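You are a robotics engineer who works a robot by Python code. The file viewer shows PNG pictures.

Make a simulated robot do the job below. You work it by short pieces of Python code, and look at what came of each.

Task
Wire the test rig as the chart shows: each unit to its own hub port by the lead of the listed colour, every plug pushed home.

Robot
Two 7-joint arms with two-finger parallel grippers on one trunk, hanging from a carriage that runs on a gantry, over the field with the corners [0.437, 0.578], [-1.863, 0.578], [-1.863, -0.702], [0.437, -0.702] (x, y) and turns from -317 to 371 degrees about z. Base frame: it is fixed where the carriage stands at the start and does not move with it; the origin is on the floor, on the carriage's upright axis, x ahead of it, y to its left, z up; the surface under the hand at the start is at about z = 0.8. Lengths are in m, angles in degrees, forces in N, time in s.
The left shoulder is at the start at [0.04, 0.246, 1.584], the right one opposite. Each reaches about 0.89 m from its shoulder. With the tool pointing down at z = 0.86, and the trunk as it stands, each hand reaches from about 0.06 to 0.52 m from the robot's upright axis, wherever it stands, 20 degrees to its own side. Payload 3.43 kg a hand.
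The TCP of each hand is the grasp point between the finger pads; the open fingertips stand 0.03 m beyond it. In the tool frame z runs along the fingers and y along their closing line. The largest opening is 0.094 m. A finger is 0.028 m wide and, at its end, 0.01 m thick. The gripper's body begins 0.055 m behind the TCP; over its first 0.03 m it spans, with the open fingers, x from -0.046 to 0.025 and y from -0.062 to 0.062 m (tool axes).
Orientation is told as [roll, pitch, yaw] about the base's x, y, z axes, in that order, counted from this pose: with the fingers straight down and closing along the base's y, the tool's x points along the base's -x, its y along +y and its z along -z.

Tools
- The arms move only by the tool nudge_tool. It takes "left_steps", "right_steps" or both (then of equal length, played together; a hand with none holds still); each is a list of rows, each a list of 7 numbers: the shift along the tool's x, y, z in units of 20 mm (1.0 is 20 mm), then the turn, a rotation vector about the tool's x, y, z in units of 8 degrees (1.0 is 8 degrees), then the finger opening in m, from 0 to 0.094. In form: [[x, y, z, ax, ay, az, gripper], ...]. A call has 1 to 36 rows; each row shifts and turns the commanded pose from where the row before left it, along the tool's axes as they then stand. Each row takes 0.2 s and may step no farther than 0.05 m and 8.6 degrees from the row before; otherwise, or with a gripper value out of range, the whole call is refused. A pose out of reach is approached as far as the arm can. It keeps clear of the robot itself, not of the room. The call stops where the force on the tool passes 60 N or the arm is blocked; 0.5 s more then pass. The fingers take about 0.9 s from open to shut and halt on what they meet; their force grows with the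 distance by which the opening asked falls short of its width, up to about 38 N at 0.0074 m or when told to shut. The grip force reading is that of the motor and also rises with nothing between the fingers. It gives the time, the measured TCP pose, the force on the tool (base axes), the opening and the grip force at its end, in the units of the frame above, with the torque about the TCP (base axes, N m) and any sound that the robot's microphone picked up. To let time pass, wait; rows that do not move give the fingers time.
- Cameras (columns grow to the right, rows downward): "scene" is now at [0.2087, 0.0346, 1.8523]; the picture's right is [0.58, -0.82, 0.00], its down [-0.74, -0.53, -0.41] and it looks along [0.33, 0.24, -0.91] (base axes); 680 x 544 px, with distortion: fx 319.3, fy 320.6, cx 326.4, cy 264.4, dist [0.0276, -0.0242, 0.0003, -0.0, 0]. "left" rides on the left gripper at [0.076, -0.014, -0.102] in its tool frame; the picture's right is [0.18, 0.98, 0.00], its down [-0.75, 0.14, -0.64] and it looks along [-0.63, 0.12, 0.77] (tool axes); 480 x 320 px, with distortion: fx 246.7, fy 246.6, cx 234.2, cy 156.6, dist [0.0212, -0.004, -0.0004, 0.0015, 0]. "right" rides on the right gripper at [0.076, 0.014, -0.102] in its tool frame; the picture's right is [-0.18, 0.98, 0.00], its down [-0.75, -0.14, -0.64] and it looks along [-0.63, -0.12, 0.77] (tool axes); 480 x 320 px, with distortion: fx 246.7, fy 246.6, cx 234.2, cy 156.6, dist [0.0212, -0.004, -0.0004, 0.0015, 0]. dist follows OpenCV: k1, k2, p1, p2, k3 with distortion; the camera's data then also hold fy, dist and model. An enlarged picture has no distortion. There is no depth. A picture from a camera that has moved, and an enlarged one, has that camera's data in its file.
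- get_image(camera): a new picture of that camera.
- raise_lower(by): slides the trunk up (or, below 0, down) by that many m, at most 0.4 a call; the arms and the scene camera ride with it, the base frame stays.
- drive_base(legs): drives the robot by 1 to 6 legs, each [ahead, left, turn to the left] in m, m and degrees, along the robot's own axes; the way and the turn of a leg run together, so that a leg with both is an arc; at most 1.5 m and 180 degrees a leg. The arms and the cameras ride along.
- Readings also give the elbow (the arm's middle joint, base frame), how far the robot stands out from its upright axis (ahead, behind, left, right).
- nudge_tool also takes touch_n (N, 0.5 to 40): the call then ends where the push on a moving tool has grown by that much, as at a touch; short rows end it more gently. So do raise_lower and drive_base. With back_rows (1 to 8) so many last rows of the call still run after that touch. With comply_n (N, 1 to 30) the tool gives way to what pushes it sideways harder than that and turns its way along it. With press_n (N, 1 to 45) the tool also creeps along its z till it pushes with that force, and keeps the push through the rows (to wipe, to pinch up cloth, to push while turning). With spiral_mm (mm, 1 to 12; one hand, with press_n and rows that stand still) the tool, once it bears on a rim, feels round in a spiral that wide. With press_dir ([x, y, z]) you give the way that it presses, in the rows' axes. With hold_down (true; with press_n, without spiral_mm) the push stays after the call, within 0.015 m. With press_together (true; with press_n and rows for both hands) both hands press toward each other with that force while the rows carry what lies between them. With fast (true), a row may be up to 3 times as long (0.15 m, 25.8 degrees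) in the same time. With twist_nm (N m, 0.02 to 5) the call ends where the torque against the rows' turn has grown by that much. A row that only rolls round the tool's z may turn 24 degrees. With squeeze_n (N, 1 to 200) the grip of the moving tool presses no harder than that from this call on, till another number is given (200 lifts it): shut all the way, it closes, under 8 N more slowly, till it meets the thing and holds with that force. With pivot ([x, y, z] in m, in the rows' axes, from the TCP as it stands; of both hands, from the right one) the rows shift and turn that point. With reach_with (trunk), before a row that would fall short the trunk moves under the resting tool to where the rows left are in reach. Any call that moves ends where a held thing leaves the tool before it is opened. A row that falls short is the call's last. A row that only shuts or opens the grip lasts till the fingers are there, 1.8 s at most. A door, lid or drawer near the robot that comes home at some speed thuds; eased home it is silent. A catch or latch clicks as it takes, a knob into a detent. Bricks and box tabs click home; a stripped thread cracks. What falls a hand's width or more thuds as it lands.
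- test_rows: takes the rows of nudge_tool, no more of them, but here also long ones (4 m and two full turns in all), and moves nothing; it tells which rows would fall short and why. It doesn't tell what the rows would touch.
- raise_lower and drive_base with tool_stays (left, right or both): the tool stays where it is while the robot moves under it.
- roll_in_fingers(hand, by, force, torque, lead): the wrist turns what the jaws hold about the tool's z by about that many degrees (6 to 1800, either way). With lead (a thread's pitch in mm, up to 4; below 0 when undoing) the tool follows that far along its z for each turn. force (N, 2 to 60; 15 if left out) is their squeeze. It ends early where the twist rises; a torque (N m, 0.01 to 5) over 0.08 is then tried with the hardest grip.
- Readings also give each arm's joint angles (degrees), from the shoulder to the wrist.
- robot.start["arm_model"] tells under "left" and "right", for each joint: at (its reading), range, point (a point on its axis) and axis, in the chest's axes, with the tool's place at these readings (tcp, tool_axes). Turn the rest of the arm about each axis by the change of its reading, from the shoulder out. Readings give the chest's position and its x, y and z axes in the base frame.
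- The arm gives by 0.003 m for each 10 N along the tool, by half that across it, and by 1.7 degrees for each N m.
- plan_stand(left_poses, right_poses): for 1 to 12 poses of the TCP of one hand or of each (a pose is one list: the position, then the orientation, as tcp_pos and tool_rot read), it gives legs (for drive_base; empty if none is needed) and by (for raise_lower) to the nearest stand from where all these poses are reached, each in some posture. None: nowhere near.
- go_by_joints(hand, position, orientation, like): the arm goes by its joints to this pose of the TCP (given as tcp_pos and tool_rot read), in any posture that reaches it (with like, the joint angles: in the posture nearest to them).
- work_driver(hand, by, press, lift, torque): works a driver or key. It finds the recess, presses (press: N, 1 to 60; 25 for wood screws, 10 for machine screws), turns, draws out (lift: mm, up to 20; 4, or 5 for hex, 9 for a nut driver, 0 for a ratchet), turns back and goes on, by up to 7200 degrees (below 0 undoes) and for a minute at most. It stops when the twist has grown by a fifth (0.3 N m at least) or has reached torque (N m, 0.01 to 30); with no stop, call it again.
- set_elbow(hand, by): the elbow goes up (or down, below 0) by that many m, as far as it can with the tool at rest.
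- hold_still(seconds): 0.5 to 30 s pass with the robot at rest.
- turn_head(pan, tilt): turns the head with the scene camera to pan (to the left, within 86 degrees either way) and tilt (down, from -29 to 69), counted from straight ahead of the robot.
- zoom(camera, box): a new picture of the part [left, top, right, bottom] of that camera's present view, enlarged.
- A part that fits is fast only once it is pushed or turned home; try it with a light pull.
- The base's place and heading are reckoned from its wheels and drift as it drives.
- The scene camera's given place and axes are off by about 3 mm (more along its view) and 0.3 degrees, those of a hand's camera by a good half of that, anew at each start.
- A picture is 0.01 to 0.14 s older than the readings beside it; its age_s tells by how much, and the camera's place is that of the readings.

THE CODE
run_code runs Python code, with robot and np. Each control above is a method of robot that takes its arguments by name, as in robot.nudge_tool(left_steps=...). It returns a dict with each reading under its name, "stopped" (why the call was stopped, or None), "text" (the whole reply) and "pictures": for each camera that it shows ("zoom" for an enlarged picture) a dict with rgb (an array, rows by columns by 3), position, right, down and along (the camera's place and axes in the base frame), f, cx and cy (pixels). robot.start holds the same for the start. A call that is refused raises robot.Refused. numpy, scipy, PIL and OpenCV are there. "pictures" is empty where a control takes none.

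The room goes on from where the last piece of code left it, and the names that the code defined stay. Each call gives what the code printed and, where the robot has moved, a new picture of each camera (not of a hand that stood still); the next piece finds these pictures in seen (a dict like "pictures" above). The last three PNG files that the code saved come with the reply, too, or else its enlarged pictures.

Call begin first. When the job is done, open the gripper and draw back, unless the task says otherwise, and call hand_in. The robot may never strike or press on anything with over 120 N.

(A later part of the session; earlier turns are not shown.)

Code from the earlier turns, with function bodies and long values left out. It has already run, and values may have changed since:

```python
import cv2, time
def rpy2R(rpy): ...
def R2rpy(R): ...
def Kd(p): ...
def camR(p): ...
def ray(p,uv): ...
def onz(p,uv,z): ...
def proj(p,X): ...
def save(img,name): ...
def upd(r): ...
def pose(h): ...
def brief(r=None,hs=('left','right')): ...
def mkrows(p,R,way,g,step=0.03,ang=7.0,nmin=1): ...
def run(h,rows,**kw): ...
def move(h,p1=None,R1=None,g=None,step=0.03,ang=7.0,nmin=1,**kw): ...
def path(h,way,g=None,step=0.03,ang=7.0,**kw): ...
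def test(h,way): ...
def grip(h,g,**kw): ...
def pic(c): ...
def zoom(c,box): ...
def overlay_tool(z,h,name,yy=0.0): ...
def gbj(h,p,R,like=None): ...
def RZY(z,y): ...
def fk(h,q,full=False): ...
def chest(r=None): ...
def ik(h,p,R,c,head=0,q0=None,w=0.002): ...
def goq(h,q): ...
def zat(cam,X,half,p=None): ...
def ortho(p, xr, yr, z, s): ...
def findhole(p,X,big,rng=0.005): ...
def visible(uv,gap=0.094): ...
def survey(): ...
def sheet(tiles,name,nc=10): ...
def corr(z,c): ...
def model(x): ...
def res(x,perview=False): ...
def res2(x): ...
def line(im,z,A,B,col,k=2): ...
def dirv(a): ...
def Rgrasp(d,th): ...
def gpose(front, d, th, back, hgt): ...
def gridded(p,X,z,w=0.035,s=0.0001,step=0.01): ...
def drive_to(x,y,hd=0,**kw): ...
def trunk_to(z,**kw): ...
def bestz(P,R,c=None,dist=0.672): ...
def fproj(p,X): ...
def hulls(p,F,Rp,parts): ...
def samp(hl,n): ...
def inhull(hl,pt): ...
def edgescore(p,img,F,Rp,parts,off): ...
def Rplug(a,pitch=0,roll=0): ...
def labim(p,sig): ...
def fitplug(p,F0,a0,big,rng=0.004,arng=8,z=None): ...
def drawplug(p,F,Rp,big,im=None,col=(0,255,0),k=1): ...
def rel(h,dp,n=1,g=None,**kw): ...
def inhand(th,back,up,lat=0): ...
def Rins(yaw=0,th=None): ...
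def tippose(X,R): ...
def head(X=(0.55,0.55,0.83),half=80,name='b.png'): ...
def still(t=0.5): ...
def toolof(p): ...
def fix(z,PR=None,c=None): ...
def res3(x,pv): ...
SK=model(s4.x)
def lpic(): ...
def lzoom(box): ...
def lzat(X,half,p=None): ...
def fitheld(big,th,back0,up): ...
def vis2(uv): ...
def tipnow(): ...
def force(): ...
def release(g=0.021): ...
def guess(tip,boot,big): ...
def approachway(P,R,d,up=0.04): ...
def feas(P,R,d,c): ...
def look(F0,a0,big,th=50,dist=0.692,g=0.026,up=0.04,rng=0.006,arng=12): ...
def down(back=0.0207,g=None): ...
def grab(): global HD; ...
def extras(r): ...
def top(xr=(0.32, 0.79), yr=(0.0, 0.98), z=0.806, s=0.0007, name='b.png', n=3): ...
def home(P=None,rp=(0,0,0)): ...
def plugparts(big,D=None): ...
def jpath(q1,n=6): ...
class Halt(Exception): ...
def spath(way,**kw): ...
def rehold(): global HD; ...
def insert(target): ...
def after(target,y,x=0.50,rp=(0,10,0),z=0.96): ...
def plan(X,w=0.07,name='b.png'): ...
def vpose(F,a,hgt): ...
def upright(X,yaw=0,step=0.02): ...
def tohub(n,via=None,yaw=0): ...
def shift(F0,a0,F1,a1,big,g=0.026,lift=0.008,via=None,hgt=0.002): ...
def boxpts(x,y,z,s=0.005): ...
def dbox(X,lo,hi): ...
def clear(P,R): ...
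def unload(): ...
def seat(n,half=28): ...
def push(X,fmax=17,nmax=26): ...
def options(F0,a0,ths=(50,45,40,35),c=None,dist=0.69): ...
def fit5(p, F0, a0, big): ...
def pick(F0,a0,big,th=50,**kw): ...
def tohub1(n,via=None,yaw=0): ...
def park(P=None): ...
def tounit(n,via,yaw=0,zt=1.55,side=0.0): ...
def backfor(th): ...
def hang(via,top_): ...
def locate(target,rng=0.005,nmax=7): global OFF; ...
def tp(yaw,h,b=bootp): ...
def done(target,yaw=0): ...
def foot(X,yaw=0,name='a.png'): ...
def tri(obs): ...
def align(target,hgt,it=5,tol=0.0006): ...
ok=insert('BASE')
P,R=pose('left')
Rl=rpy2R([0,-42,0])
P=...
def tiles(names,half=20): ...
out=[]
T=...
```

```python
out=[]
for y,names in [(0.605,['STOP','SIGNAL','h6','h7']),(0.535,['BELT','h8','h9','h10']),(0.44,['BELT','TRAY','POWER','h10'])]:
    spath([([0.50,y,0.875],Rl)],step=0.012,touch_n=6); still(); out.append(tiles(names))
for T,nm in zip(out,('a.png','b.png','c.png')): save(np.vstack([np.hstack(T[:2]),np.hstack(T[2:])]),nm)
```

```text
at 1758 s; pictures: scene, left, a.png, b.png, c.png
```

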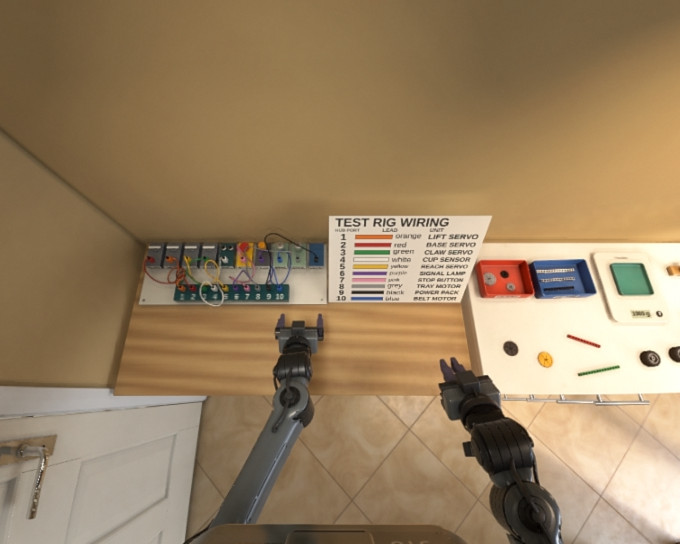

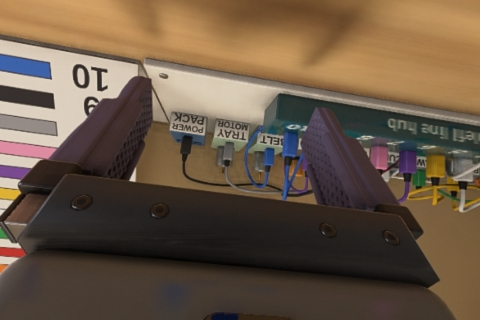

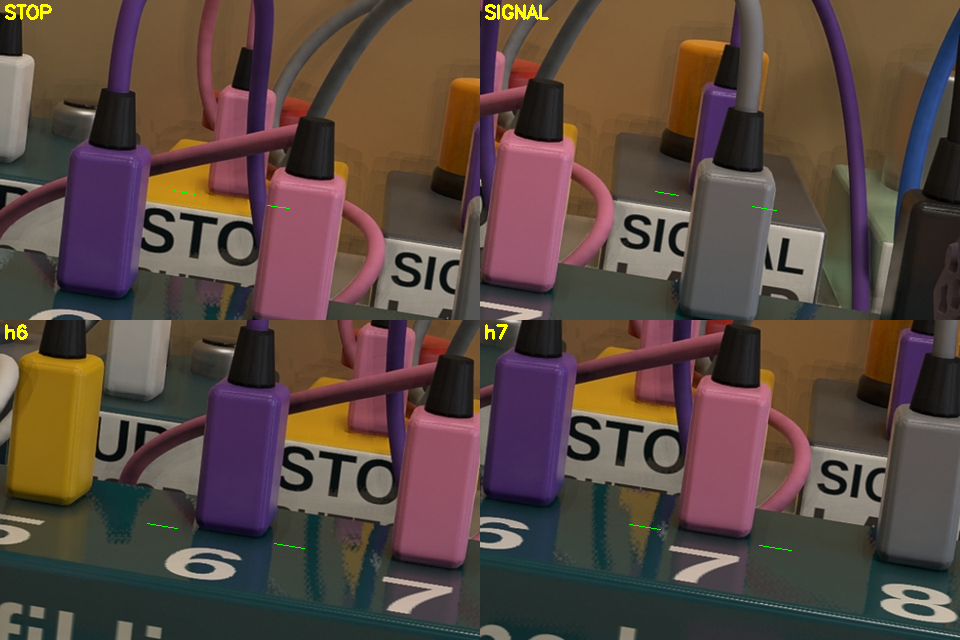

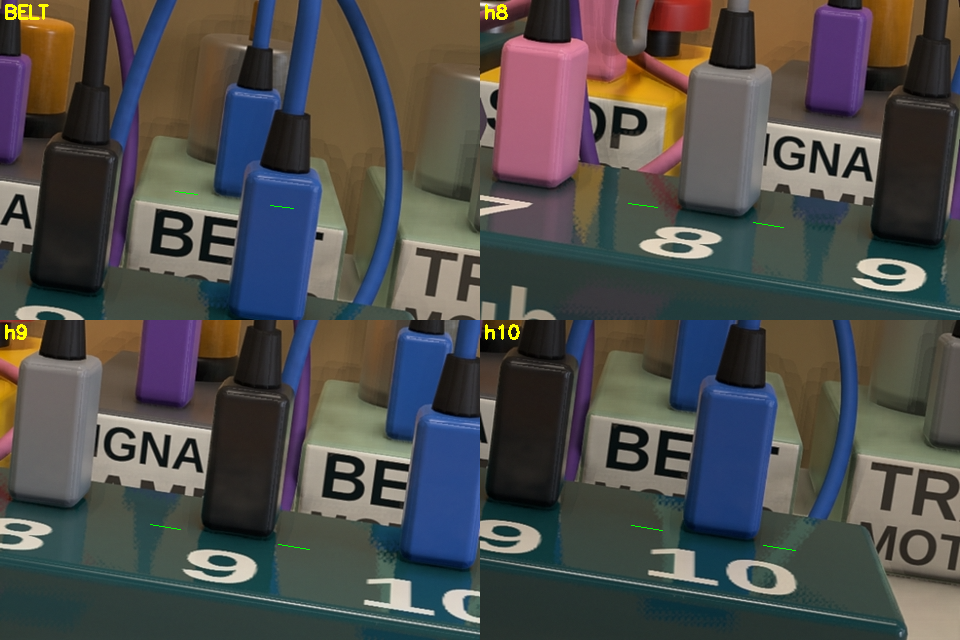

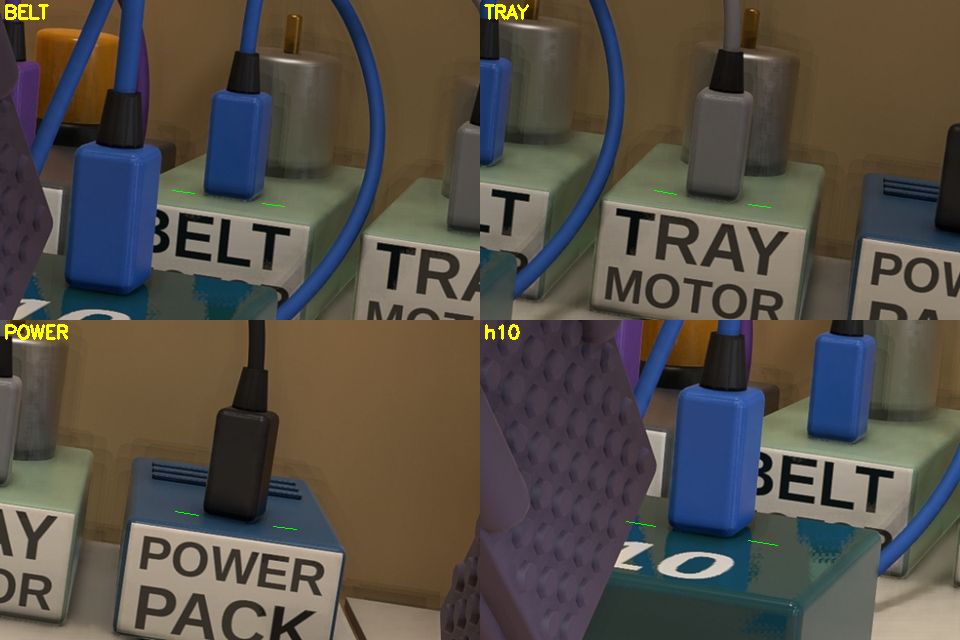

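```python
spath([([0.45,0.50,1.02],rpy2R([0,-30,0]))],step=0.015); still()
trunk_to(1.56); park([0.33,0.50,1.10])
grip('right',0.08); robot.hold_still(seconds=3); r=still(); brief()
top(xr=(0.55,0.79),yr=(0.35,0.96),z=0.834,s=0.00045,name='b.png'); head((0.68,0.16,0.92),85,'a.png')
```

```text
left p [0.3305 0.4996 1.0987] rot [-0.1, 0.0, -0.1] F [-0.47, 0.19, -0.2] M [-0.02, 0.03, 0.0] gap 0.0937 0.0 q [-27.3, 17.1, -29.3, 132.1, 1.1, -100.2, 32.4] elb [0.0274, 0.6961, 1.2555]
right p [0.367  0.1023 1.1098] rot [-8.5, -37.3, 14.7] F [-0.48, 0.07, -0.02] M [0.0, -0.02, -0.03] gap 0.0792 0.1 q [-54.9, 12.8, -0.5, 136.7, 0.9, -43.7, 0.5] elb [-0.0977, 0.0455, 1.3468]
  base [0.1125, 0.3694, 0.1] chest [0.1151, 0.3669, 1.5609] t 1769.6 STOP: None
   stops so far 2
at 1770 s; pictures: scene, right, left, b.png, a.png
```

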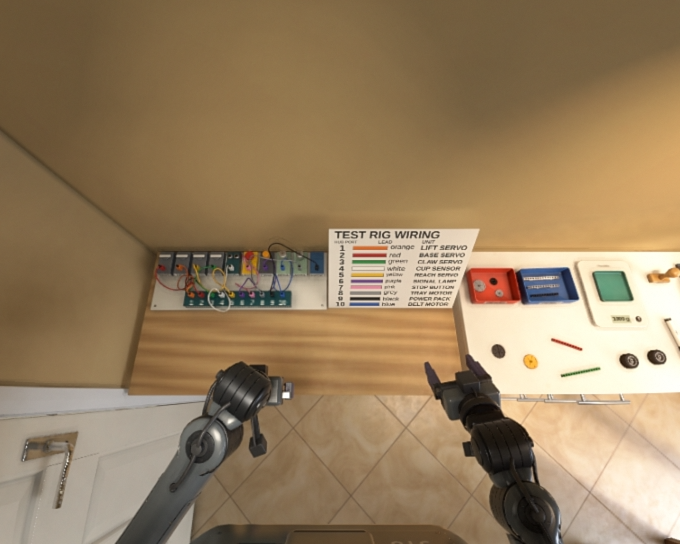

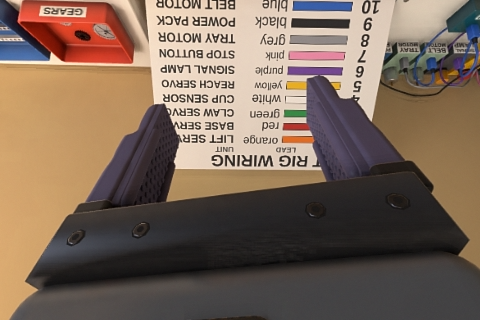

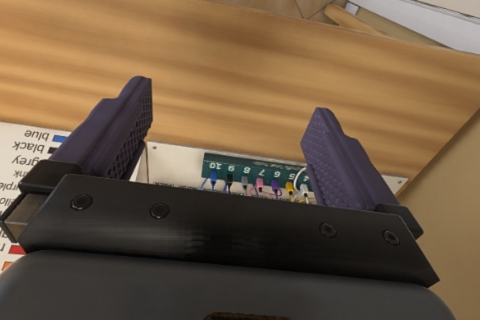

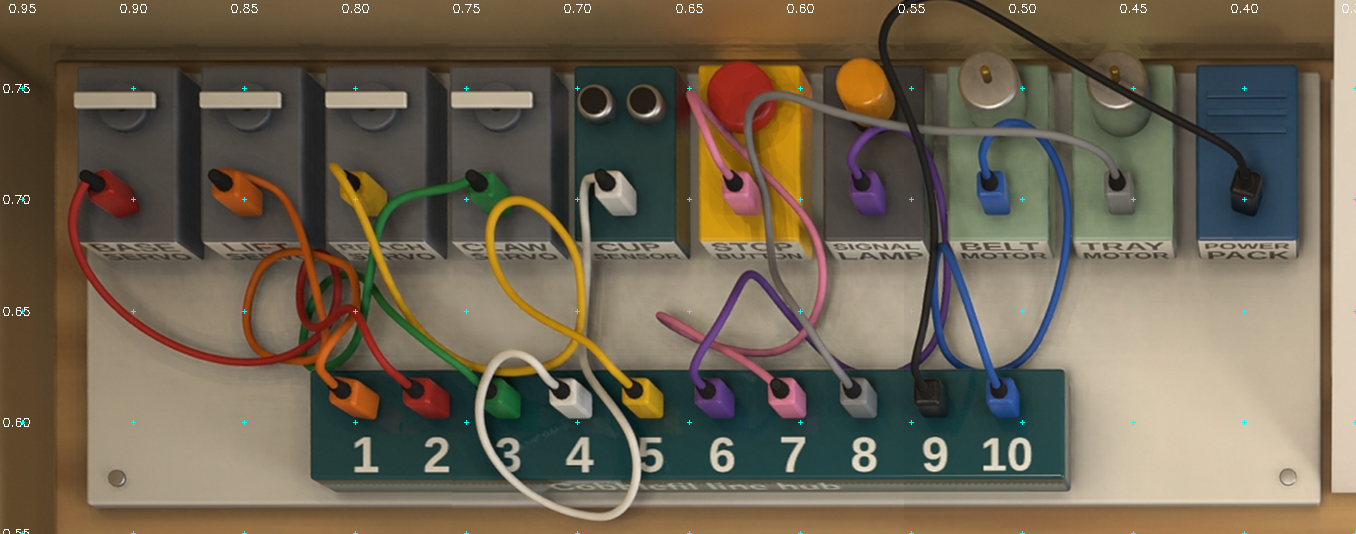

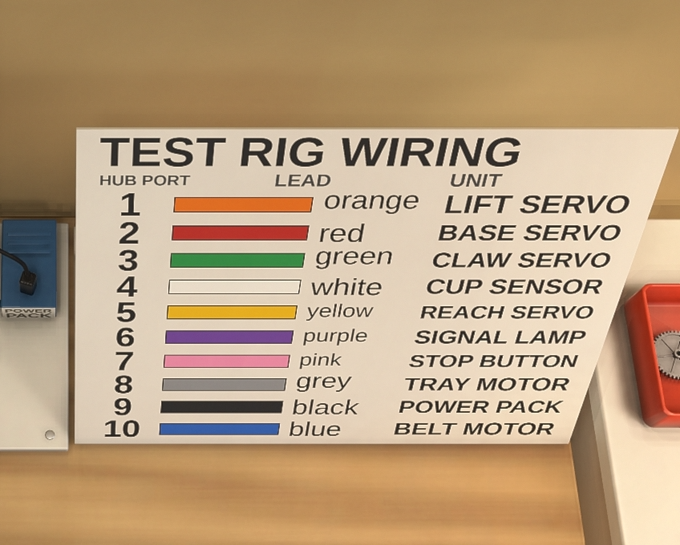

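Request:
hand_in()

```text
Handed in.
```

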